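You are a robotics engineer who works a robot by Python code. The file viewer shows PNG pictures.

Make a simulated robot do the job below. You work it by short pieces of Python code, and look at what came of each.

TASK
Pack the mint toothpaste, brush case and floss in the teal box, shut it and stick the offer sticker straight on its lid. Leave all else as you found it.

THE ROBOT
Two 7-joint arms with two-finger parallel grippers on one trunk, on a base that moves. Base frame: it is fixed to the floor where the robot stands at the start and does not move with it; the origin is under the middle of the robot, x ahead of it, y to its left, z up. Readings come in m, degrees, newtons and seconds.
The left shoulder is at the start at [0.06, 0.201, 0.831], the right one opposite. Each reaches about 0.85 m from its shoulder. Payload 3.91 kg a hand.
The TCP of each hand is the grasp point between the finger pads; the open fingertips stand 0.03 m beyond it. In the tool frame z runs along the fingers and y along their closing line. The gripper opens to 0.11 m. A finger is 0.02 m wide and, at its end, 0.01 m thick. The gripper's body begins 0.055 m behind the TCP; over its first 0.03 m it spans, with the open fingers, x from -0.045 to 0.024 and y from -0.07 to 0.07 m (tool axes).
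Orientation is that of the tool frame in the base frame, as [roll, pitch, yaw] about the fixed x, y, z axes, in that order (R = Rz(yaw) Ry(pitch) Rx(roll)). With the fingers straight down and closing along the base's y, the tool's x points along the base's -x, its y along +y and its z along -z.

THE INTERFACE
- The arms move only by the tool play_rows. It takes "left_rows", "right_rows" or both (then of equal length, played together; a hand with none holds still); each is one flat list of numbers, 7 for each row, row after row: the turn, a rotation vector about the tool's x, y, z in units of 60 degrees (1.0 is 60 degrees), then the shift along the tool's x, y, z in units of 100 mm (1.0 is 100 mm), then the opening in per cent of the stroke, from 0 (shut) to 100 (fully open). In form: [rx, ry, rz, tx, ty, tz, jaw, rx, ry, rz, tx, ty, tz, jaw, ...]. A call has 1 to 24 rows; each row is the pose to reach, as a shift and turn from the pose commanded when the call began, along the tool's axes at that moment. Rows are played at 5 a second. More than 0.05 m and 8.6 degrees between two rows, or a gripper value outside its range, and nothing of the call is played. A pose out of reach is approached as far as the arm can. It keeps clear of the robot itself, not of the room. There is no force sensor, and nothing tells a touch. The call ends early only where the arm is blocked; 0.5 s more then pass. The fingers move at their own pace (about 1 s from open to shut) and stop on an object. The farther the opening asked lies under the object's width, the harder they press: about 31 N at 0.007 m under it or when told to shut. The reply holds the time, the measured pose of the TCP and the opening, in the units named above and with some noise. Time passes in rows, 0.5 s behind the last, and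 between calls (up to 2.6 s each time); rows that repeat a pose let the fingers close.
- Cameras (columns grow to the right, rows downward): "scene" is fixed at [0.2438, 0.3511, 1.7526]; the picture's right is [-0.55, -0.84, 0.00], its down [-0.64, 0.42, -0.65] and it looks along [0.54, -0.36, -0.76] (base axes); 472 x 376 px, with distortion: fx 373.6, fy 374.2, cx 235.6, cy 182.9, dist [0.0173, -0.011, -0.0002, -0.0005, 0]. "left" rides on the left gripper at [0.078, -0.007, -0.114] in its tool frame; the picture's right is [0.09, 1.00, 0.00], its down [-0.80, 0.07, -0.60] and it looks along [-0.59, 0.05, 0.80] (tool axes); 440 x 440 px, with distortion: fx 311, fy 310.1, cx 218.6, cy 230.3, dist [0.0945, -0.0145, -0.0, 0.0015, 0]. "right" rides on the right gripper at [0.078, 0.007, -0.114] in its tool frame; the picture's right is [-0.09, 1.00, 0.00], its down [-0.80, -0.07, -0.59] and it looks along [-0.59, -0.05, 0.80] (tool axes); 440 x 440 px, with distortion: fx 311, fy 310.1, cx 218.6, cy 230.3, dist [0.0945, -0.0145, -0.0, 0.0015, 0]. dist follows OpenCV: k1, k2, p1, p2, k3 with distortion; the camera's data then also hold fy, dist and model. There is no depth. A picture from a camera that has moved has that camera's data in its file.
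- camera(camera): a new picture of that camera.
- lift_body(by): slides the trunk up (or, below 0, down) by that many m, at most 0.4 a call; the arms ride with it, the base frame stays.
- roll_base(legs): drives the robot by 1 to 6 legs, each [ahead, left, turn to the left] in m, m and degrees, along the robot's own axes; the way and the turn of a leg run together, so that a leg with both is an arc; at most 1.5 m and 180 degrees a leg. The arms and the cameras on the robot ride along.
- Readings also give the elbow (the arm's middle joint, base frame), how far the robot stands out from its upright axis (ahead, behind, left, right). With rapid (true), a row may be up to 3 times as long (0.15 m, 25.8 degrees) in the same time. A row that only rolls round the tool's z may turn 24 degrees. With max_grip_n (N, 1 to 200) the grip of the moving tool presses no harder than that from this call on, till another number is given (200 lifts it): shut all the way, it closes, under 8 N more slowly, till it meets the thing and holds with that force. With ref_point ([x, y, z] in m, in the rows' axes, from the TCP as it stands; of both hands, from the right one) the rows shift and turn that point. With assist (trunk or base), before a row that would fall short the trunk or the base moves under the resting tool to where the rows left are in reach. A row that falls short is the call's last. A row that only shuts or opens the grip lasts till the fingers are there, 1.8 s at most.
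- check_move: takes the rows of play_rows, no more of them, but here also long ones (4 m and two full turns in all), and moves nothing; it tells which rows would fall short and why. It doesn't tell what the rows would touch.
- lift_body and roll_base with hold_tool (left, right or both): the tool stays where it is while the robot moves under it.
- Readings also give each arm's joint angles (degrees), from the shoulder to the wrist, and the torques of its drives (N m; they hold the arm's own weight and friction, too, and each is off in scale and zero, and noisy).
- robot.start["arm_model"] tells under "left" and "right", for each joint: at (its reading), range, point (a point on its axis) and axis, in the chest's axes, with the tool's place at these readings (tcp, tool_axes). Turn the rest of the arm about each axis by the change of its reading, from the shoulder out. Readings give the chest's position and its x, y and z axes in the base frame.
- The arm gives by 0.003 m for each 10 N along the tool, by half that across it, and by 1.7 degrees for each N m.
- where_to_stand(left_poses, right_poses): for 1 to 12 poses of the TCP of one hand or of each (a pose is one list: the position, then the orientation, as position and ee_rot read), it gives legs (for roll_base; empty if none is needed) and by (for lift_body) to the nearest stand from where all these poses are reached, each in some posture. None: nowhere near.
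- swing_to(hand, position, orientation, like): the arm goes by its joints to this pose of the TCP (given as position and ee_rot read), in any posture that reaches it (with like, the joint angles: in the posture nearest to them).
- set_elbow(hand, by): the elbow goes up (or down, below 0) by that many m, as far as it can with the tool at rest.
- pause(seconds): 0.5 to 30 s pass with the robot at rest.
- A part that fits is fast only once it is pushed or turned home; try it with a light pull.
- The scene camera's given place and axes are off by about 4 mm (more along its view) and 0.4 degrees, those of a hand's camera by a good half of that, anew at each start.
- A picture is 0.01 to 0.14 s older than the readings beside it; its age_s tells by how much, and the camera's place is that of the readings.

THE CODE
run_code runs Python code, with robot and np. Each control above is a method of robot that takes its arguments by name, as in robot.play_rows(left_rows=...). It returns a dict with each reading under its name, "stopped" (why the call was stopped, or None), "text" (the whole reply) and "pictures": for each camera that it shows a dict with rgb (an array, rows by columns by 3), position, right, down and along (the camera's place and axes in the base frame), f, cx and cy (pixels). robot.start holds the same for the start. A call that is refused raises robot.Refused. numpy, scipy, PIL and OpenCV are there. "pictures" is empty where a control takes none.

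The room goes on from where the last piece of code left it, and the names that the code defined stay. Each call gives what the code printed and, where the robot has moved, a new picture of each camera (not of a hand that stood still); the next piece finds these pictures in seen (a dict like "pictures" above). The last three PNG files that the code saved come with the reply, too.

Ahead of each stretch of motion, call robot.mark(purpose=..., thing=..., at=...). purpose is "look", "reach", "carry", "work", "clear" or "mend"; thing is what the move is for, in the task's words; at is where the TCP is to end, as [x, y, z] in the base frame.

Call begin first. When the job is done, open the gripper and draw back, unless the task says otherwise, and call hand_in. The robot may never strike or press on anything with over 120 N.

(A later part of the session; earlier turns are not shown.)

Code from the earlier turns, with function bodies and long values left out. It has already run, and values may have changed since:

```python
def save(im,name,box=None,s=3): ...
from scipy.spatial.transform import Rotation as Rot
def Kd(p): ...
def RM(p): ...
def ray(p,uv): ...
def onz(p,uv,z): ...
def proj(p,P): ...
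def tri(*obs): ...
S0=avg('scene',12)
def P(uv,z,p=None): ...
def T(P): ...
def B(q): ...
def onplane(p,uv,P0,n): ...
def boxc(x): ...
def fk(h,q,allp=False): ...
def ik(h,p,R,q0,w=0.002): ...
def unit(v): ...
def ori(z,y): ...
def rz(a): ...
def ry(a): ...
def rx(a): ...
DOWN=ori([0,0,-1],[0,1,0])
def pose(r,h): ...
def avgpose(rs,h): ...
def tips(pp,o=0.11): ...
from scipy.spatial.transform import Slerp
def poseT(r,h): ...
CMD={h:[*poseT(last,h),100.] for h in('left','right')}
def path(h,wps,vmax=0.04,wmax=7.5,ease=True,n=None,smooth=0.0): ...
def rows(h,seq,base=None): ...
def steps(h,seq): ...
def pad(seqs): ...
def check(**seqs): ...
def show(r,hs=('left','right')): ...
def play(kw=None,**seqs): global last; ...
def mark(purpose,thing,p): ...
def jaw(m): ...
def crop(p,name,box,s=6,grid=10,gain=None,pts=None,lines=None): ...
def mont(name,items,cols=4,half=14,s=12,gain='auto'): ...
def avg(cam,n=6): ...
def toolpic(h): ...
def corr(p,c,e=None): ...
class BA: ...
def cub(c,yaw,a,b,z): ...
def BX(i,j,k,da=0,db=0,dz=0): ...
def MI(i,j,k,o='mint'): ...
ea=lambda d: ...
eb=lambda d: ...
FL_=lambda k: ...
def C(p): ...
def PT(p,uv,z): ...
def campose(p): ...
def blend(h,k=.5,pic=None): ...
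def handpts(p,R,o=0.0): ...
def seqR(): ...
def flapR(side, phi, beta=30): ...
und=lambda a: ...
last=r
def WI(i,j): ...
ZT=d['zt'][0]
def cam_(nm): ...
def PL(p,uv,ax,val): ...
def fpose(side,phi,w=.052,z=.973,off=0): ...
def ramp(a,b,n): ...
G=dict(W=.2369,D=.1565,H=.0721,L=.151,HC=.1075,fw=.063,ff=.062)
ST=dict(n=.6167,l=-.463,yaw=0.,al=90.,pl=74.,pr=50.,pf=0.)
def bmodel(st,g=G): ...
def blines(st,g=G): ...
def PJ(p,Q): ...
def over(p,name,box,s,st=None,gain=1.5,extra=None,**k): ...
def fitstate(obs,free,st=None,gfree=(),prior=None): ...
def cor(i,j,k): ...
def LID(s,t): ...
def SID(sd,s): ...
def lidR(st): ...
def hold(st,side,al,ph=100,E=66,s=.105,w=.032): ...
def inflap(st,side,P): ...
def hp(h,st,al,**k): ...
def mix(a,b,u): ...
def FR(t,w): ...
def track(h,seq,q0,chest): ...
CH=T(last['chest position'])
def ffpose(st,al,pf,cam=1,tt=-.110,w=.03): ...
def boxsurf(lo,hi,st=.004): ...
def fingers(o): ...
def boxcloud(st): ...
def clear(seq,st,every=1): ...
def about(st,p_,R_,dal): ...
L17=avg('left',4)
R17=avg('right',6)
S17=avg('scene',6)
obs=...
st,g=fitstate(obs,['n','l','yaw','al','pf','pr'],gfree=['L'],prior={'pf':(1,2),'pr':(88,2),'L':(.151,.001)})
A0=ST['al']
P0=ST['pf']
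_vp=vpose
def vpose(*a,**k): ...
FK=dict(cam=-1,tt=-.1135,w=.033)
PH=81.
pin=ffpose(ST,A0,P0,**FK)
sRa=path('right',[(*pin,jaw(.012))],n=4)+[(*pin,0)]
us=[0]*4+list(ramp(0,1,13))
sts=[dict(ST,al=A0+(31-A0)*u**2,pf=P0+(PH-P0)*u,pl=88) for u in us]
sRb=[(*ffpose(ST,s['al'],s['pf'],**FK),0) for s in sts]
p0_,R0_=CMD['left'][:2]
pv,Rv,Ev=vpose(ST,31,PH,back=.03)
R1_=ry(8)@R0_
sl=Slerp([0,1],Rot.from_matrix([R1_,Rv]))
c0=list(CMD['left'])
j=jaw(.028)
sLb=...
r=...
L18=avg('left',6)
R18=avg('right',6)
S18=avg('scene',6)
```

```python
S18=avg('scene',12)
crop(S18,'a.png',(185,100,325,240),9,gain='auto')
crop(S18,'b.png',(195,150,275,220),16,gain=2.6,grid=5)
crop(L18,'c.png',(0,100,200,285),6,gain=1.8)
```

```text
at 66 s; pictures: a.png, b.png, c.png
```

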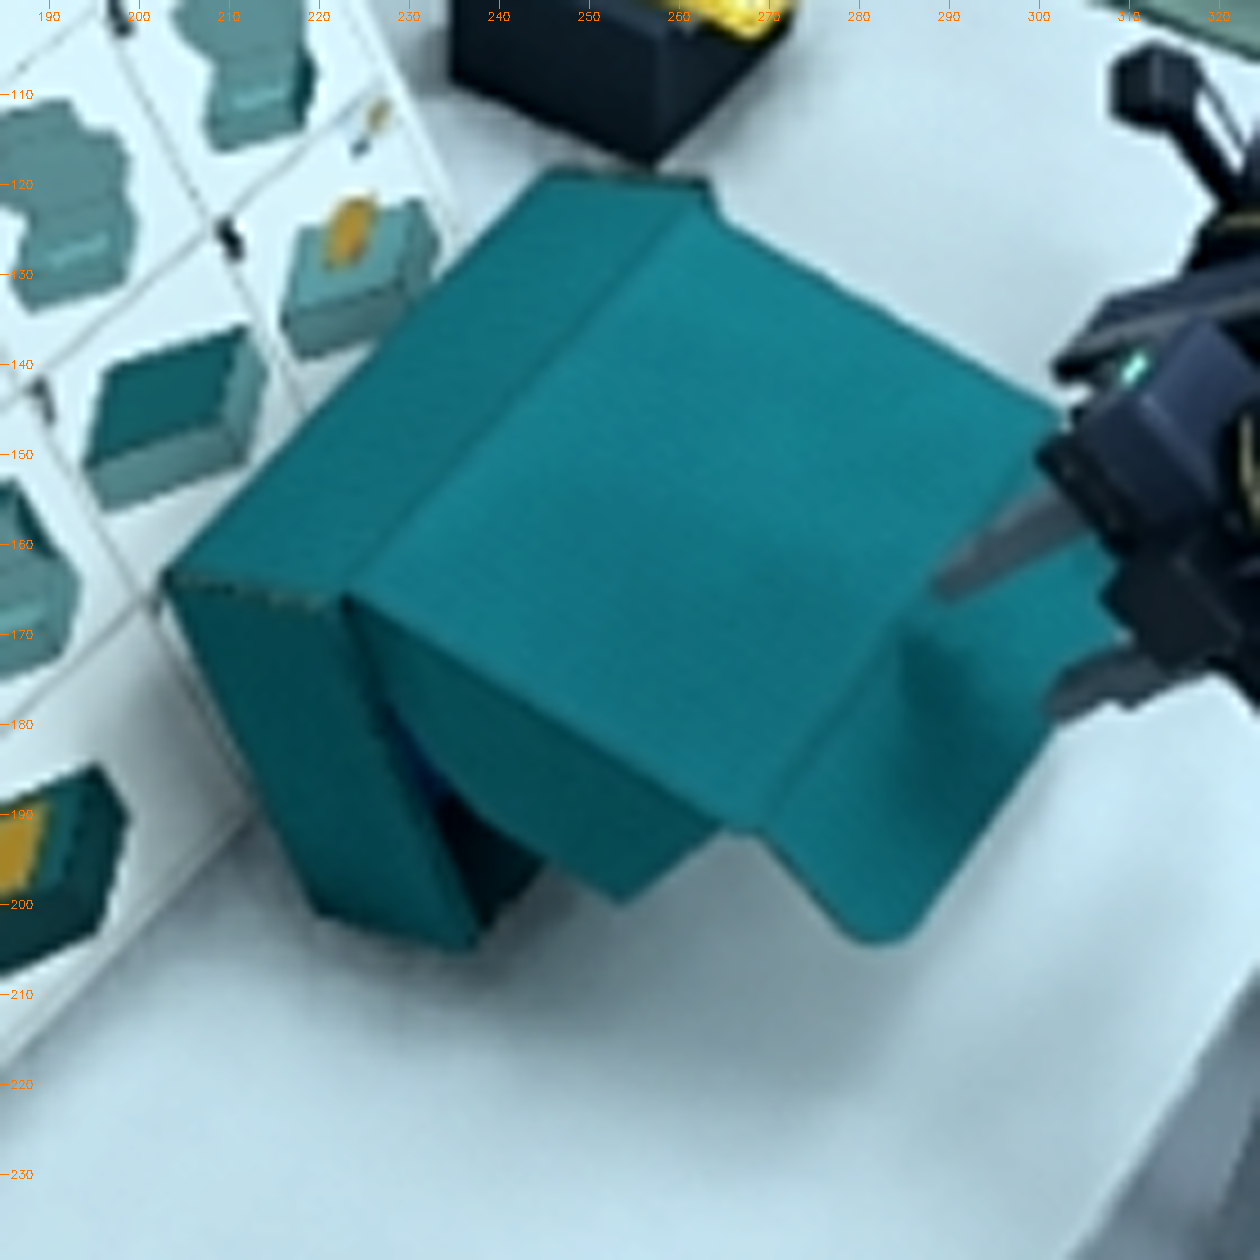

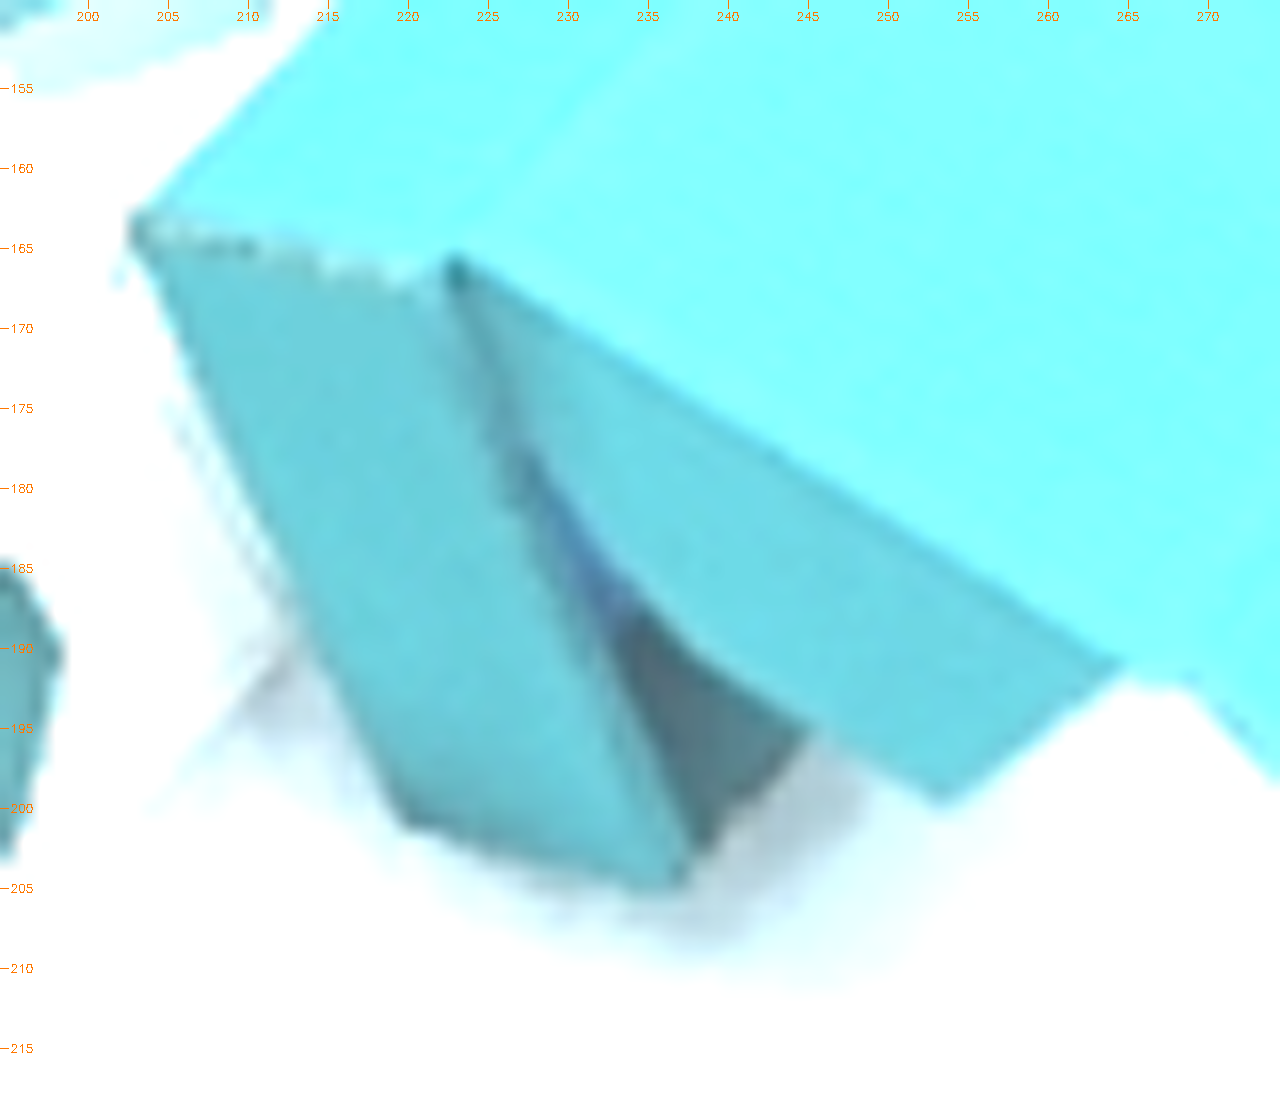

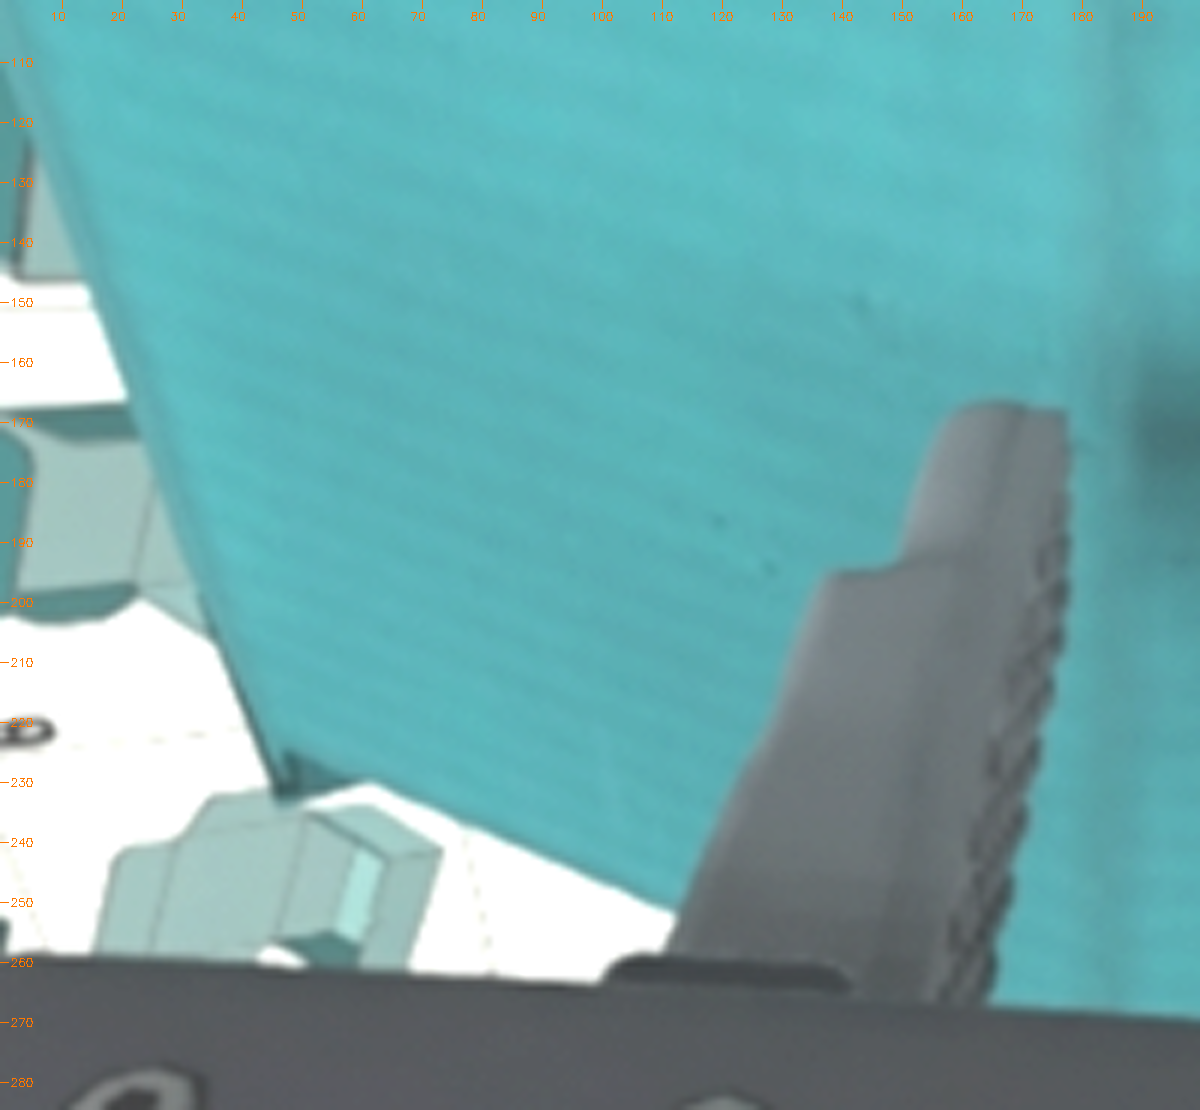

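```python
def bmodel(st,g=G):
    Rz=rz(st['yaw'])@ry(-st.get('pitch',0))@rx(st.get('roll',0)); O=np.array([st['n'],st['l'],ZT+st.get('dz',0)]); W=lambda q:O+np.array(q,float)@Rz.T
    a=np.radians(st['al']); es=np.array([-np.cos(a),0,np.sin(a)]); ew=np.array([-np.sin(a),0,-np.cos(a)]); et=np.array([0,1.,0]); Hn=np.array([g['D']-.001,0,g['H']-.001])
    lid=lambda s,t,w=0:W(Hn+es*s+et*t+ew*w)
    def side(sd,s,w):
        f=np.radians(st['pl'] if sd>0 else st['pr']); return lid(s,sd*(g['HC']+w*np.cos(f)),w*np.sin(f))
    def front(t,w):
        f=np.radians(st['pf']); return lid(g['L']+w*np.cos(f),t,w*np.sin(f))
    return W,lid,side,front
ST_up=dict(ST)
obs=[(S18,(202.7,163.2),cor(1,1,0)),(S18,(221.7,167.5),cor(1,1,1)),(S18,(245.8,118),cor(1,-1,0)),(S18,(263.2,119.2),cor(1,-1,1)),(S18,(219.7,201.2),cor(0,1,0)),(S18,(237,205.3),cor(0,1,1)),
 (S18,(268.7,192.2),LID(1,1)),(S18,(253.5,200),SID(1,.1202)),(S18,(302.3,145.3),LID(0,-1),LID(1,-1)),(S18,(295,190.5),FR(.09,None),FR(-.09,None)),
 (L18,(45.5,233),cor(1,1,1)),(L18,(112,251.5),LID(0,1),LID(1,1)),(L18,(183,10),LID(1,1),LID(1,-1)),(L18,(185,240),LID(1,1),LID(1,-1)),(L18,(333,3),FR(.09,None),FR(-.09,None)),(L18,(286,188),FR(.09,None),FR(-.09,None)),
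 (R18,(229,132),FR(-.104,0)),(R18,(415,168),SID(-1,.1202)),(R18,(316,3),LID(0,-1),LID(1,-1)),(R18,(223.5,50),LID(1,1))]
st,g=fitstate(obs,['n','l','yaw','al','pf','pr','pl','pitch','roll','dz'],st=dict(ST,n=.81,al=65,pf=45,pitch=70,roll=0,dz=0.))
ST=st; m=bmodel(ST)
for nm,q in dict(frontbotL=m[0]([0,.118,0]),frontbotR=m[0]([0,-.118,0]),fronttopL=m[0]([0,.118,.072]),fronttopR=m[0]([0,-.118,.072]),backbotL=m[0]([.1565,.118,0]),hingeL=m[1](0,.1),hingeR=m[1](0,-.1),creaseL=m[1](G['L'],.1),creaseR=m[1](G['L'],-.1),tip=m[3](0,.062)).items(): print(nm,q)
print('card foot',PT(S0,(169,234),ZT),PT(S0,(248.5,153),ZT))
over(S18,'a.png',(185,100,325,240),8); over(R18,'b.png',(60,0,440,285),3,gain=2,grid=20)
```

```text
{'n': 0.8125, 'l': -0.4653, 'yaw': 1.0582, 'al': 61.0131, 'pl': 80.6405, 'pr': 83.7355, 'pf': 30.8422, 'pitch': 69.8714, 'roll': -0.377, 'dz': -0.0022} {} res [-0.  -0.6 -0.5 -1.7 -0.3  0.8  0.9  1.4 -0.4 -0.2  0.3  0.7 -0.4 -1.1 -0.  -0.  -0.1  0.6  1.6 -0.7  1.  -3.7 -1.2 -0.2 -0.3 -1.8 -1.3  1.3 -1.6
  0.4 -1.2 -1.2]
frontbotL [ 0.8111 -0.3473  0.8001]
frontbotR [ 0.814  -0.5833  0.8006]
fronttopL [ 0.7435 -0.3481  0.8249]
fronttopR [ 0.7464 -0.5841  0.8254]
backbotL [ 0.8649 -0.3463  0.947 ]
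hingeL [ 0.7981 -0.3651  0.9706]
hingeR [ 0.8005 -0.5651  0.971 ]
creaseL [ 0.6489 -0.367   0.9473]
creaseR [ 0.6514 -0.567   0.9478]
tip [ 0.6024 -0.4676  0.908 ]
card foot [ 0.8631 -0.1619  0.8025] [ 0.8487 -0.5775  0.8025]
at 66 s; pictures: a.png, b.png
```

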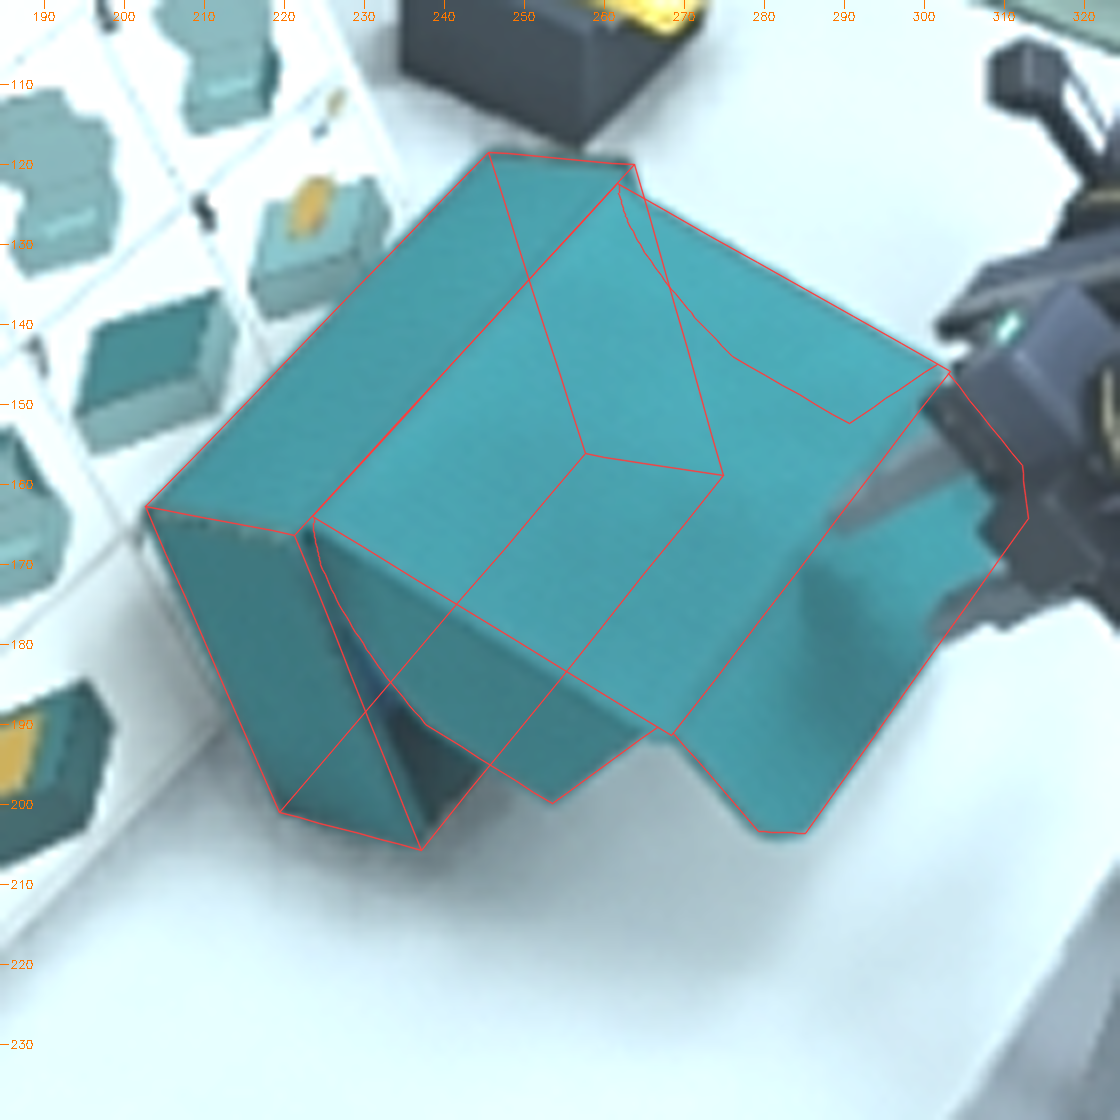

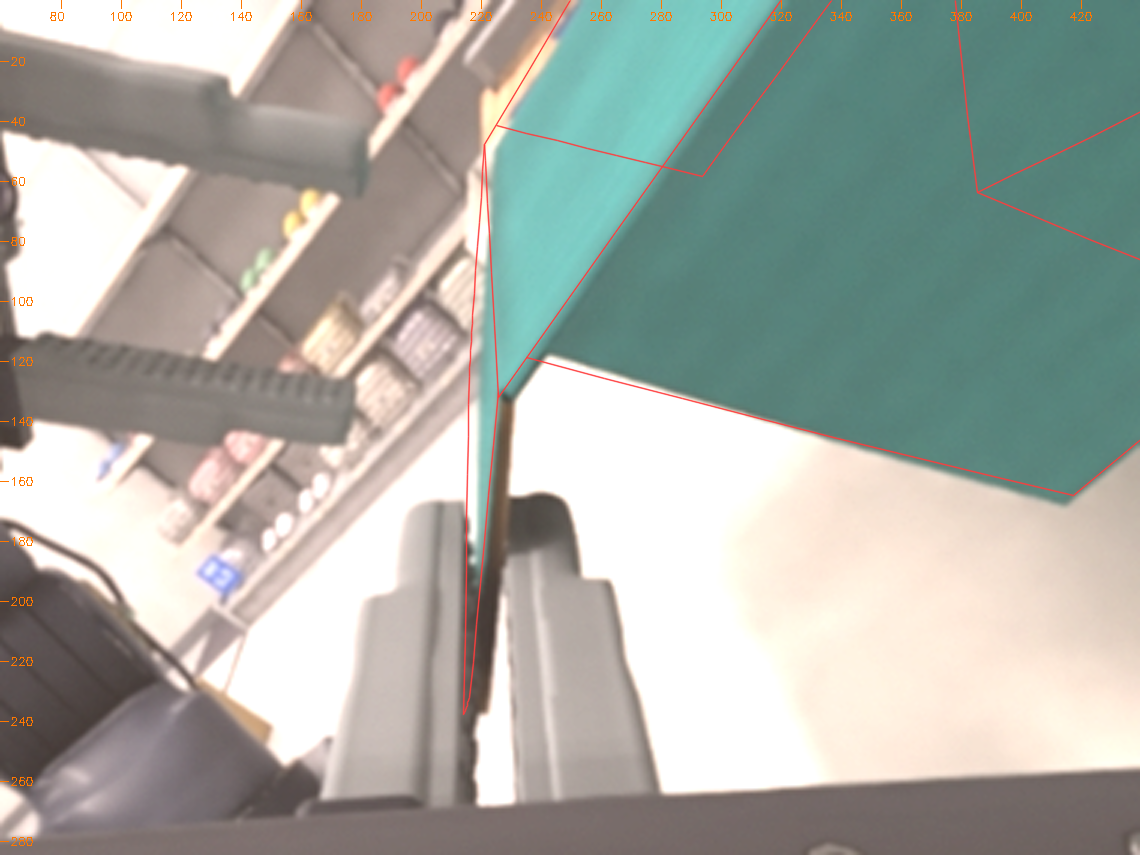

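```python
CMD['left'][0]=campose(L18)[0]*.7+poseT(last,'left')[0]*.3
RP=rz(-25)@ry(-35)@DOWN; pP=np.array([.575,-.235,.985])
sl=Slerp([0,1],Rot.from_matrix([CMD['left'][1],RP]))
sL=path('left',[([.585,-.43,1.005],sl(.25).as_matrix(),jaw(.03)),(pP,RP,jaw(.01))],smooth=1)
check(left=sL); clear(sL,ST,3)
Xb=T(onplane(C(S18),(231,184),B(m[0]([0,0,.024])),B(m[0]([0,0,1])-m[0]([0,0,0])))); Rb=np.array([m[0](e)-m[0]([0,0,0]) for e in np.eye(3)]); print('brush seen at (box axes)',Rb@(Xb-m[0]([0,0,0])))
mark('mend','teal box',pP)
r=play(left=sL)
L19=avg('left',5); S19=avg('scene',6); R19=avg('right',4)
over(S19,'a.png',(185,100,325,240),7); crop(L19,'b.png',(0,0,440,285),3,gain=1.6,grid=20)
```

```text
{'left': array([0.022, 7.128])} 17 rows
every row is in reach
0 [ 0.599 -0.458  0.987] fing {'walls': [190, 157], 'lid': [49, 32], 'side': [103, 96], 'front': [34, 32]} body {'walls': 201, 'lid': 116, 'side': 130, 'front': 116} table 142
3 [ 0.586 -0.434  1.005] fing {'walls': [200, 175], 'lid': [59, 54], 'side': [87, 92], 'front': [54, 54]} body {'walls': 224, 'lid': 136, 'side': 141, 'front': 136} table 162
6 [ 0.581 -0.399  1.005] fing {'walls': [191, 183], 'lid': [59, 58], 'side': [68, 75], 'front': [55, 58]} body {'walls': 234, 'lid': 137, 'side': 140, 'front': 137} table 164
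9 [ 0.578 -0.355  1.003] fing {'walls': [187, 186], 'lid': [60, 59], 'side': [64, 63], 'front': [59, 59]} body {'walls': 237, 'lid': 141, 'side': 144, 'front': 142} table 164
12 [ 0.576 -0.301  0.997] fing {'walls': [192, 191], 'lid': [83, 71], 'side': [86, 75], 'front': [85, 72]} body {'walls': 242, 'lid': 148, 'side': 151, 'front': 149} table 161
15 [ 0.575 -0.243  0.987] fing {'walls': [209, 207], 'lid': [124, 111], 'side': [126, 114], 'front': [126, 112]} body {'walls': 255, 'lid': 160, 'side': 164, 'front': 161} table 153
16 [ 0.575 -0.235  0.985] fing {'walls': [212, 211], 'lid': [130, 118], 'side': [132, 121], 'front': [132, 118]} body {'walls': 257, 'lid': 163, 'side': 167, 'front': 163} table 152
brush seen at (box axes) [0.0343 0.0671 0.024 ]
left T [ 0.5766 -0.2358  0.9839] err mm [ 1.6 -0.8 -1.1] deg [0.  0.1 0. ] open 0.0122 q [-67.6, -13.5, -46.7, 120.5, 146.3, -43.9, -171.8] tq [-1.69, 4.02, 3.05, -7.53, 0.0, 0.65, 0.03] elb [ 0.21 -0.03  1.21]
t 71.6 stopped None chest z 0.9293
at 72 s; pictures: scene, left, a.png, b.png
```

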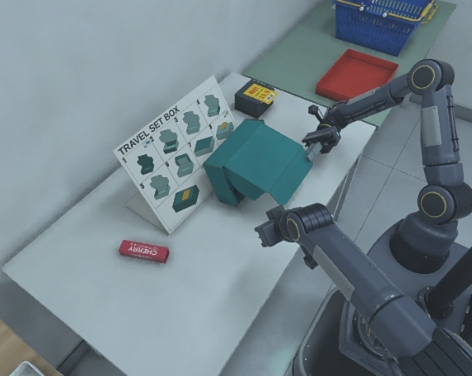

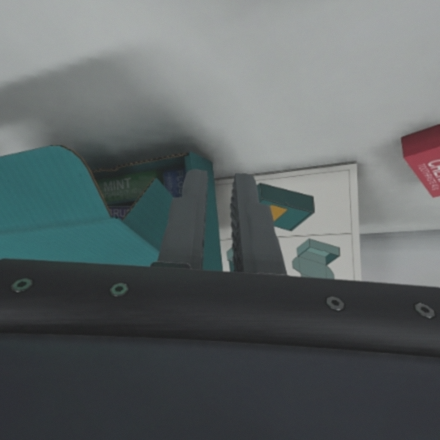

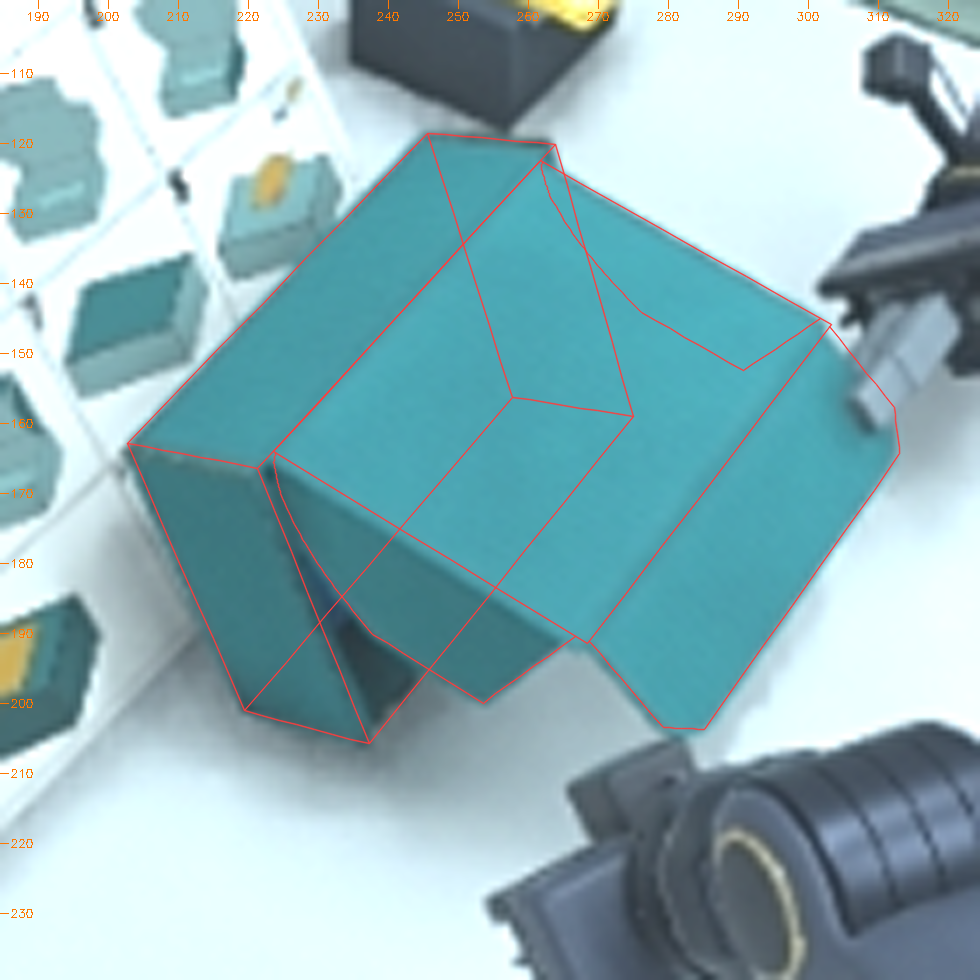

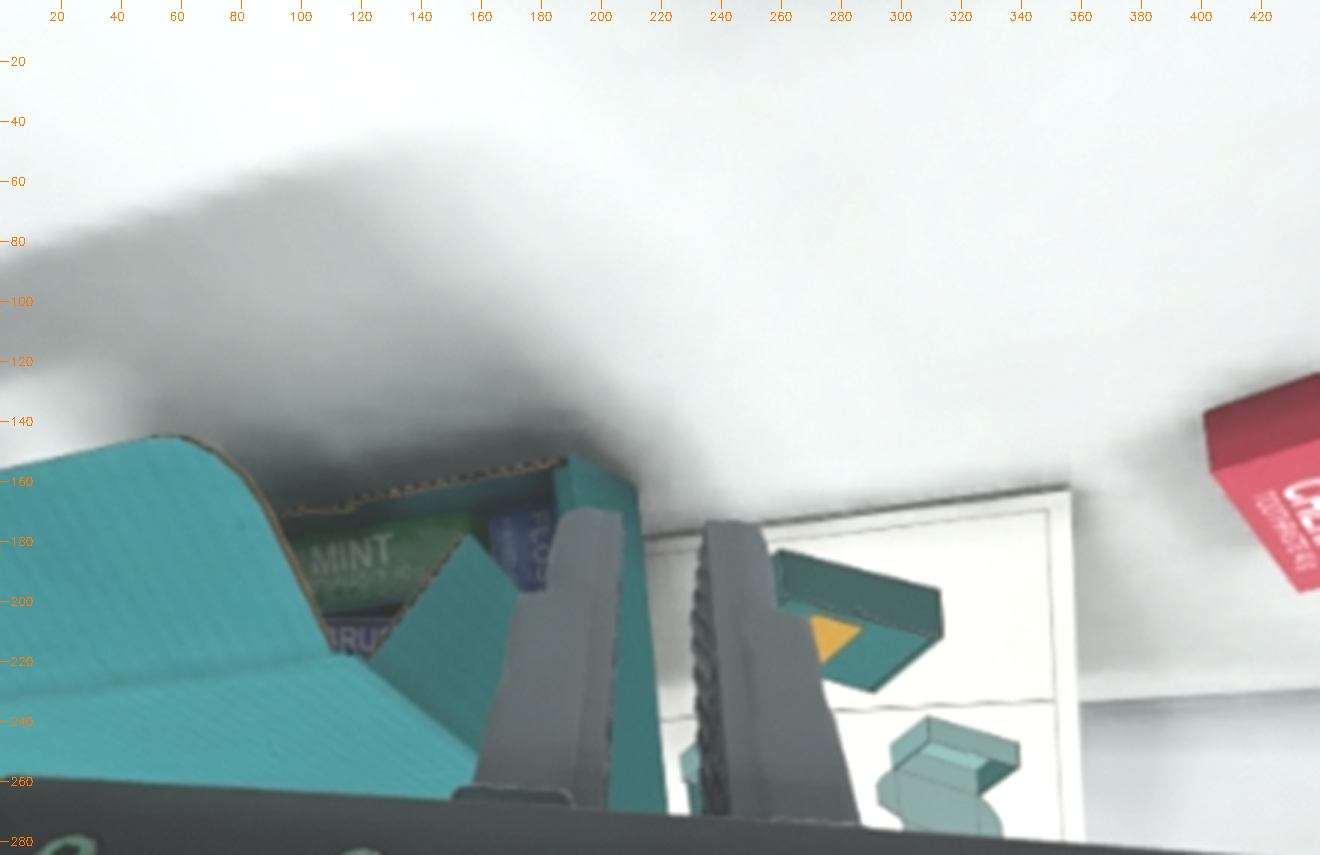

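```python
p0_,R0_=CMD['right'][:2]
p1=p0_+[-.18,0,.012]
sR=[(p0_+[0,0,.003],R0_,0),(p0_+[0,0,.008],R0_,0)]+[(p0_+[-.18*u,0,.012],R0_,0) for u in (1-np.cos(np.linspace(0,np.pi,12)[1:]))/2]
check(right=sR); print(track('right',sR,last['right_joint angles'],CH)[-1])
mark('mend','teal box',p1)
r=play(dict(max_grip_n=31),right=sR)
L20=avg('left',5); S20=avg('scene',8); R20=avg('right',5); print(campose(R20)[0])
stg=dict(ST,n=ST['n']-.18,dz=.012)
over(S20,'a.png',(215,110,375,250),7,st=stg); over(L20,'b.png',(0,0,440,285),3,gain=1.6,grid=20,st=stg); over(R20,'c.png',(60,0,440,285),3,gain=1.8,grid=20,st=stg)
```

```text
{'right': array([0.026, 0.   ])} 13 rows
every row is in reach
[  40.   16.    4.  131. -132.  -90. -113.]
right T [ 0.4468 -0.5764  0.9374] err mm [ 1.7  0.4 -0.7] deg [-0.3  0.7  0.1] open 0.0017 q [39.2, 15.8, 3.8, 130.5, -131.6, -90.5, -111.9] tq [-1.74, -8.64, 0.15, -1.04, 0.62, -1.69, -0.34] elb [ 0.3  -0.78  1.21]
t 75.6 stopped None chest z 0.9293
[ 0.4457 -0.5773  0.9367]
at 76 s; pictures: scene, right, a.png, b.png, c.png
```

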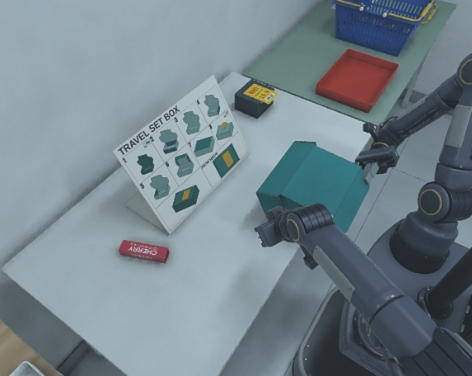

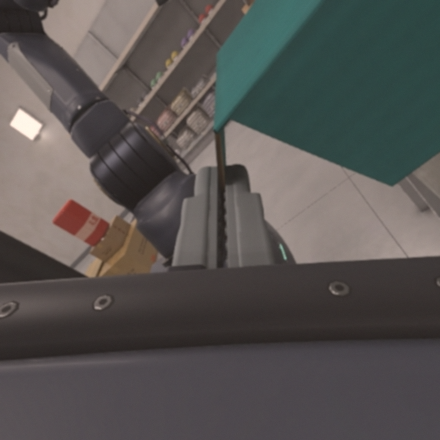

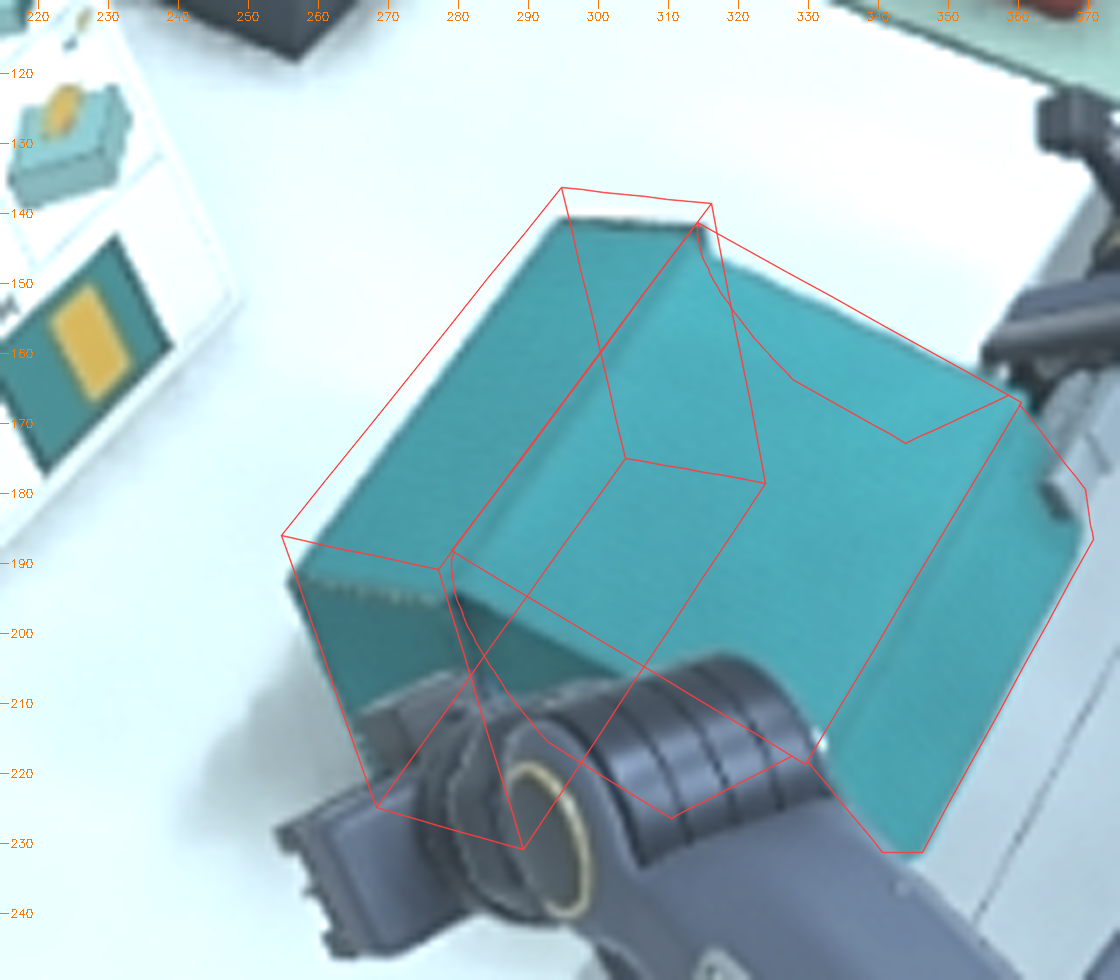

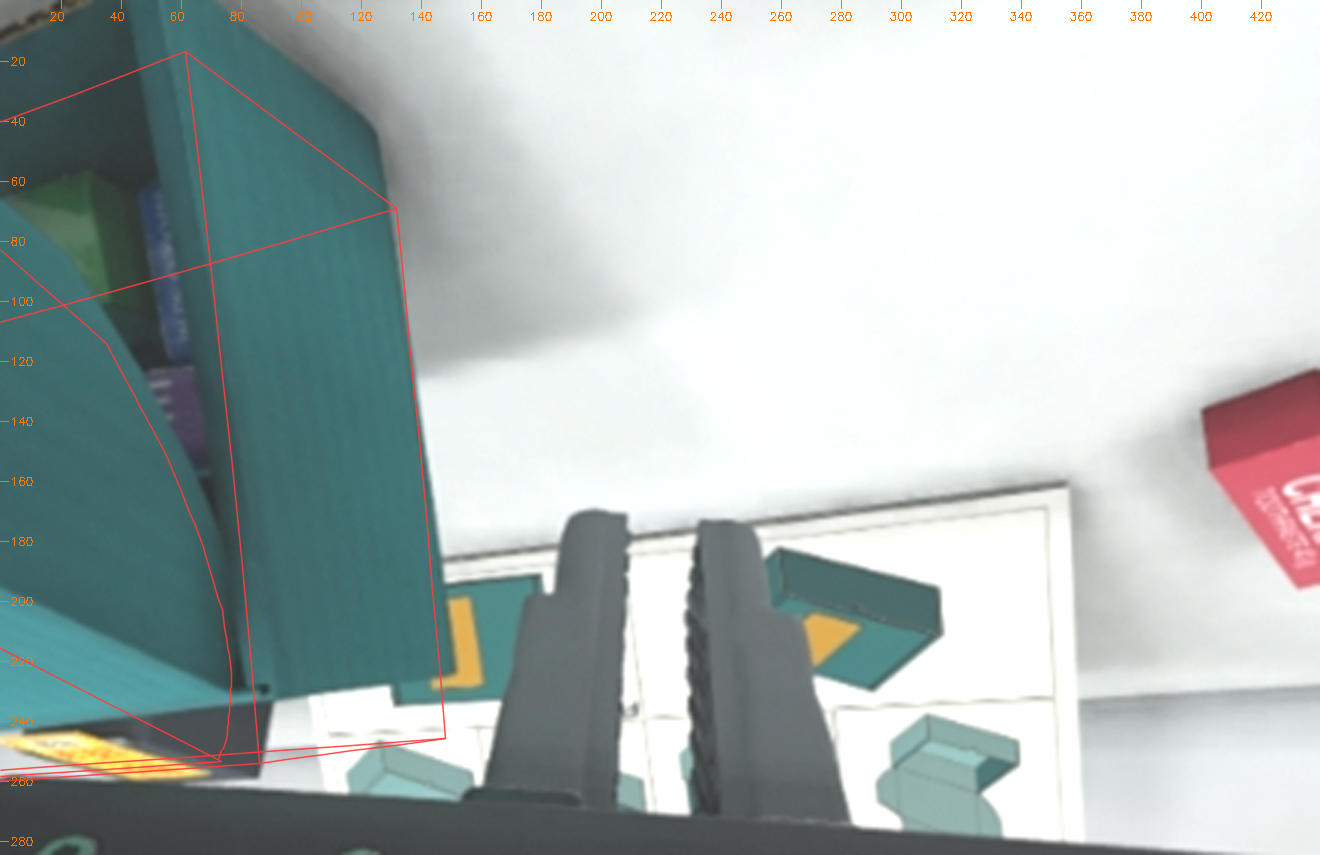

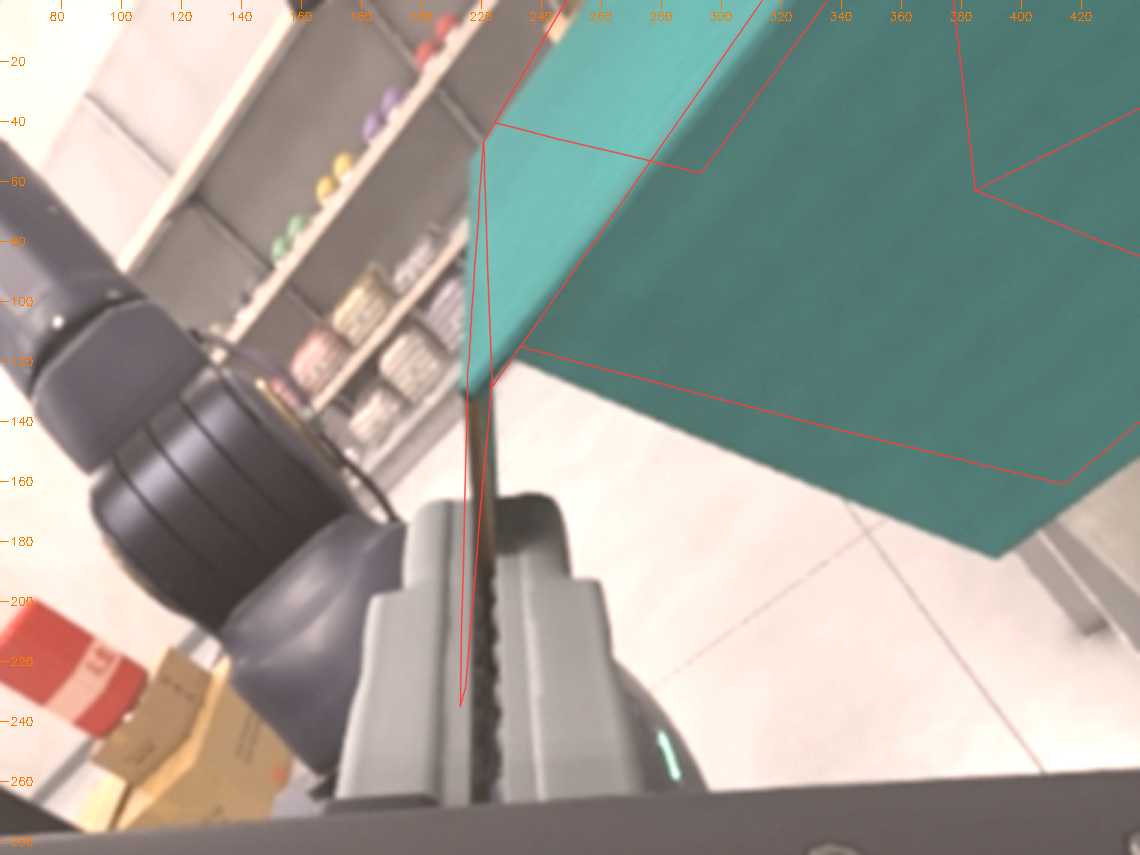

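```python
obs=[(S20,(255.5,192.3),cor(1,1,0)),(S20,(278.3,196.7),cor(1,1,1)),(S20,(294.5,140.3),cor(1,-1,0)),(S20,(315.3,142),cor(1,-1,1)),(S20,(355,165.5),LID(0,-1),LID(1,-1)),(S20,(357,212.5),FR(.09,None),FR(-.09,None)),(S20,(300,204.5),LID(0,1),LID(1,1)),
 (L20,(125.5,42),cor(0,1,0)),(L20,(152,224),cor(1,1,0)),(L20,(91,232.5),cor(1,1,1)),(L20,(60,3),cor(0,1,1),cor(1,1,1)),(L20,(5,198),LID(0,1),LID(1,1)),
 (R20,(219.5,131),FR(-.104,0)),(R20,(222,185),FR(-.104,0),FR(-.104,.04)),(R20,(392,186),SID(-1,.1202)),(R20,(316,3),LID(0,-1),LID(1,-1)),(R20,(217,50),LID(1,1)),(L20,(30,93),SID(1,.065))]
st,g=fitstate(obs,['n','l','yaw','al','pf','pr','pl','pitch','roll','dz'],st=dict(stg,pf=45))
ST=st; m=bmodel(ST)
for nm,q in dict(frontbotL=m[0]([0,.118,0]),frontbotR=m[0]([0,-.118,0]),hingeL=m[1](0,.1),hingeR=m[1](0,-.1),creaseL=m[1](G['L'],.1),creaseR=m[1](G['L'],-.1),tip=m[3](0,.062)).items(): print(nm,q)
pp,RR_=campose(R20); pm,Rm=ffpose(ST,ST['al'],ST['pf'],**FK); print('hand vs model',RR_.T@(pm-pp),Rot.from_matrix(RR_.T@Rm).as_rotvec(degrees=True))
over(S20,'a.png',(215,110,375,250),7); over(L20,'b.png',(0,0,300,285),4,gain=1.8,grid=20)
```

```text
{'n': 0.6193, 'l': -0.4615, 'yaw': 1.8821, 'al': 62.0809, 'pl': 80.7426, 'pr': 78.0687, 'pf': 43.9985, 'pitch': 66.6048, 'roll': -1.1571, 'dz': -0.0006} {} res [-0.5 -0.7 -2.  -1.4  0.4  1.7  0.6  1.3 -0.1  1.3  0.   0.9  0.1 -0.2  1.   0.2  0.7 -1.4 -0.  -2.1  0.1 -1.1  1.3 -1.2  1.4  0.4  1.  -0.3 -1.9]
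frontbotL [ 0.6176 -0.3435  0.8009]
frontbotR [ 0.621  -0.5795  0.8028]
hingeL [ 0.6143 -0.3602  0.972 ]
hingeR [ 0.6172 -0.5602  0.9736]
creaseL [ 0.4638 -0.3624  0.9601]
creaseR [ 0.4667 -0.5624  0.9617]
tip [ 0.4242 -0.4634  0.9145]
hand vs model [-0.0002 -0.0007  0.0009] [ 1.1398 -0.3206  0.7274]
at 76 s; pictures: a.png, b.png
```

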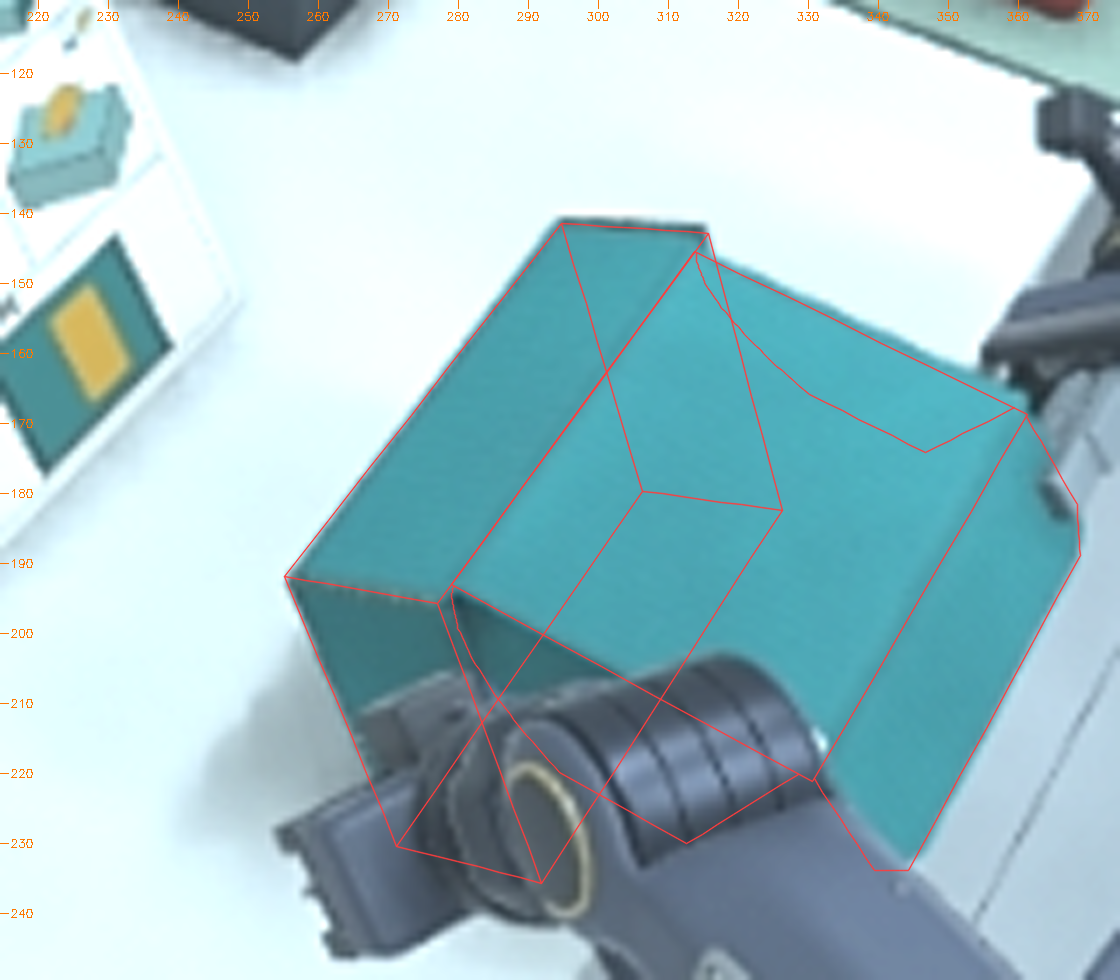

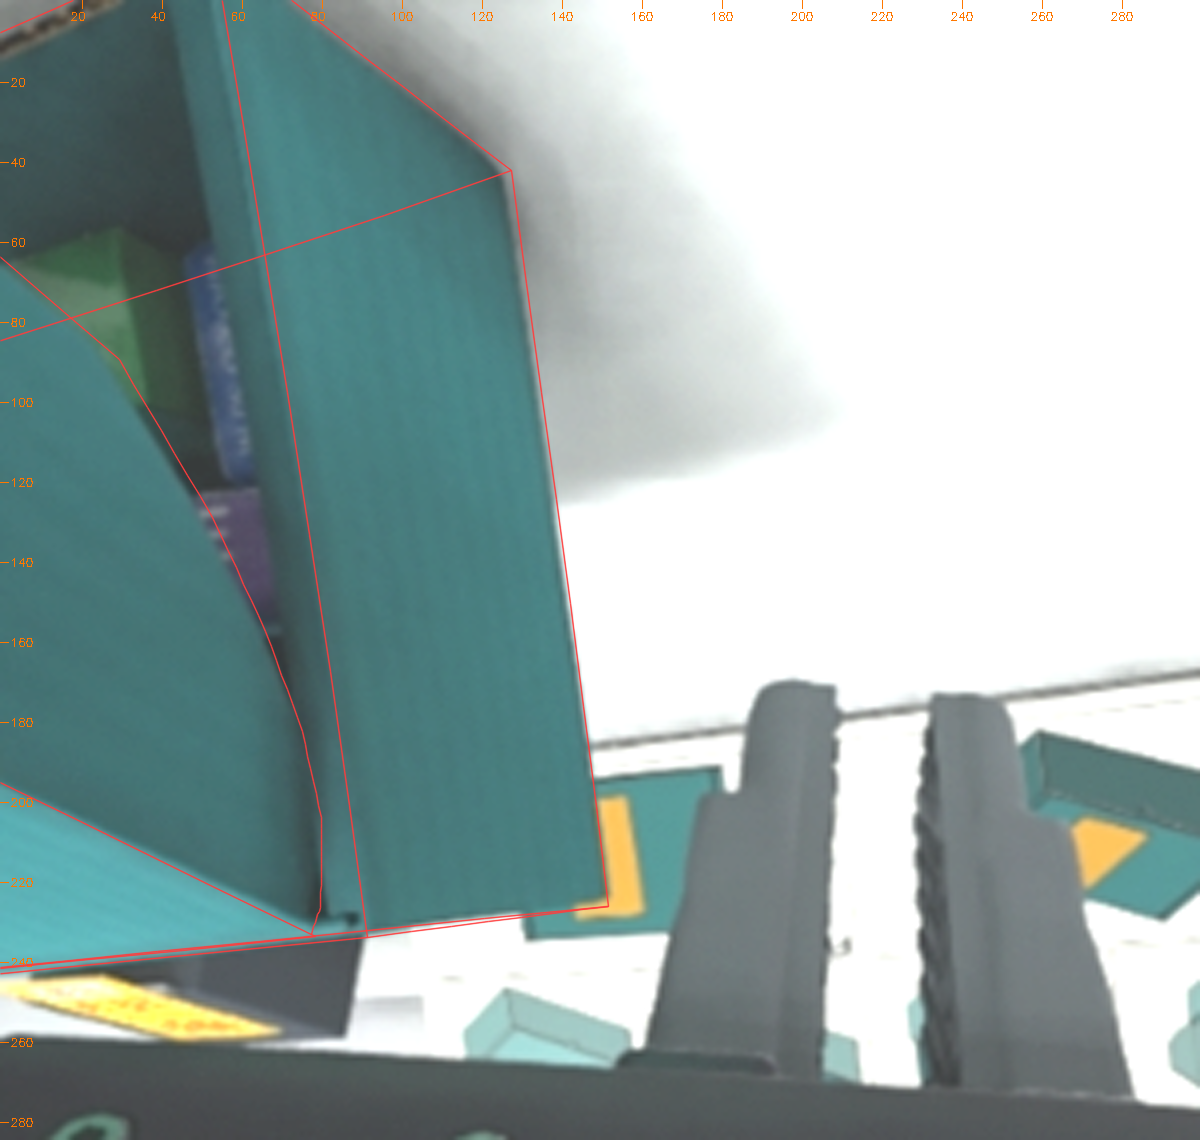

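```python
def ffpose(st,al,pf,cam=1,tt=-.110,w=.03):
    q=dict(st,al=al,pf=pf); m=bmodel(q); dvec=m[3](0,1)-m[3](0,0); z=m[3](1,0)-m[3](0,0); x=cam*dvec
    return m[3](tt,w),np.array([x,np.cross(z,x),z]).T
CMD['right'][0]=campose(R20)[0]*.7+poseT(last,'right')[0]*.3
s0=dict(ST); s1=dict(ST,n=.619,l=-.463,yaw=.8,pitch=0,roll=0,dz=0.)
pm,Rm=ffpose(s0,s0['al'],s0['pf'],**FK); dp=CMD['right'][0]-pm; dR=Rot.from_matrix(CMD['right'][1]@Rm.T).as_rotvec(); print(dp,np.degrees(dR))
sR=[];sts=[]
for u in ramp(0,1,18):
    e=min(1,u/.4); s=mix(s0,s1,u); s['pitch']=s0['pitch']*(1-(u-.12*np.sin(np.pi*u)**2)); s['al']=62+(56-62)*min(1,u/.6); s['pf']=44+(17-44)*np.sin(e*np.pi/2)
    p_,R_=ffpose(s,s['al'],s['pf'],**FK); sR.append((p_+dp*(1-u),Rot.from_rotvec(dR*(1-u)).as_matrix()@R_,0)); sts.append(s)
check(right=sR); print(np.array([[s['pitch'],s['al'],s['pf'],*q[0]] for s,q in zip(sts,sR)]))
```

```text
[ 0.001  -0.0006 -0.0002] [ 0.4767 -1.4678 -0.2867]
{'right': array([0.021, 8.968])} 18 rows
every row is in reach
[[64.7085 61.705  40.8793  0.4495 -0.5769  0.9429]
 [61.3126 61.115  34.8047  0.4561 -0.5768  0.9539]
 [58.3777 60.5251 29.2214  0.4626 -0.5767  0.9632]
 [55.7689 59.9351 24.4278  0.4689 -0.5766  0.971 ]
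 [53.3066 59.3451 20.6801  0.4756 -0.5766  0.9776]
 [50.7916 58.7552 18.1786  0.4829 -0.5766  0.9834]
 [48.0317 58.1652 17.0568  0.4914 -0.5765  0.9887]
 [44.868  57.5752 17.      0.5014 -0.5764  0.9938]
 [41.1965 56.9853 17.      0.5134 -0.5764  0.9993]
 [36.9822 56.3953 17.      0.5276 -0.5762  1.0049]
 [32.2637 56.     17.      0.544  -0.5761  1.0107]
 [27.1483 56.     17.      0.5627 -0.576   1.0168]
 [21.797  56.     17.      0.5828 -0.5758  1.0213]
 [16.4029 56.     17.      0.6034 -0.5757  1.0238]
 [11.1651 56.     17.      0.6236 -0.5757  1.0245]
 [ 6.2613 56.     17.      0.6423 -0.5757  1.0233]
 [ 1.8237 56.     17.      0.6592 -0.5758  1.0209]
 [ 0.     56.     17.      0.666  -0.5759  1.0196]]
at 76 s; pictures: scene
```

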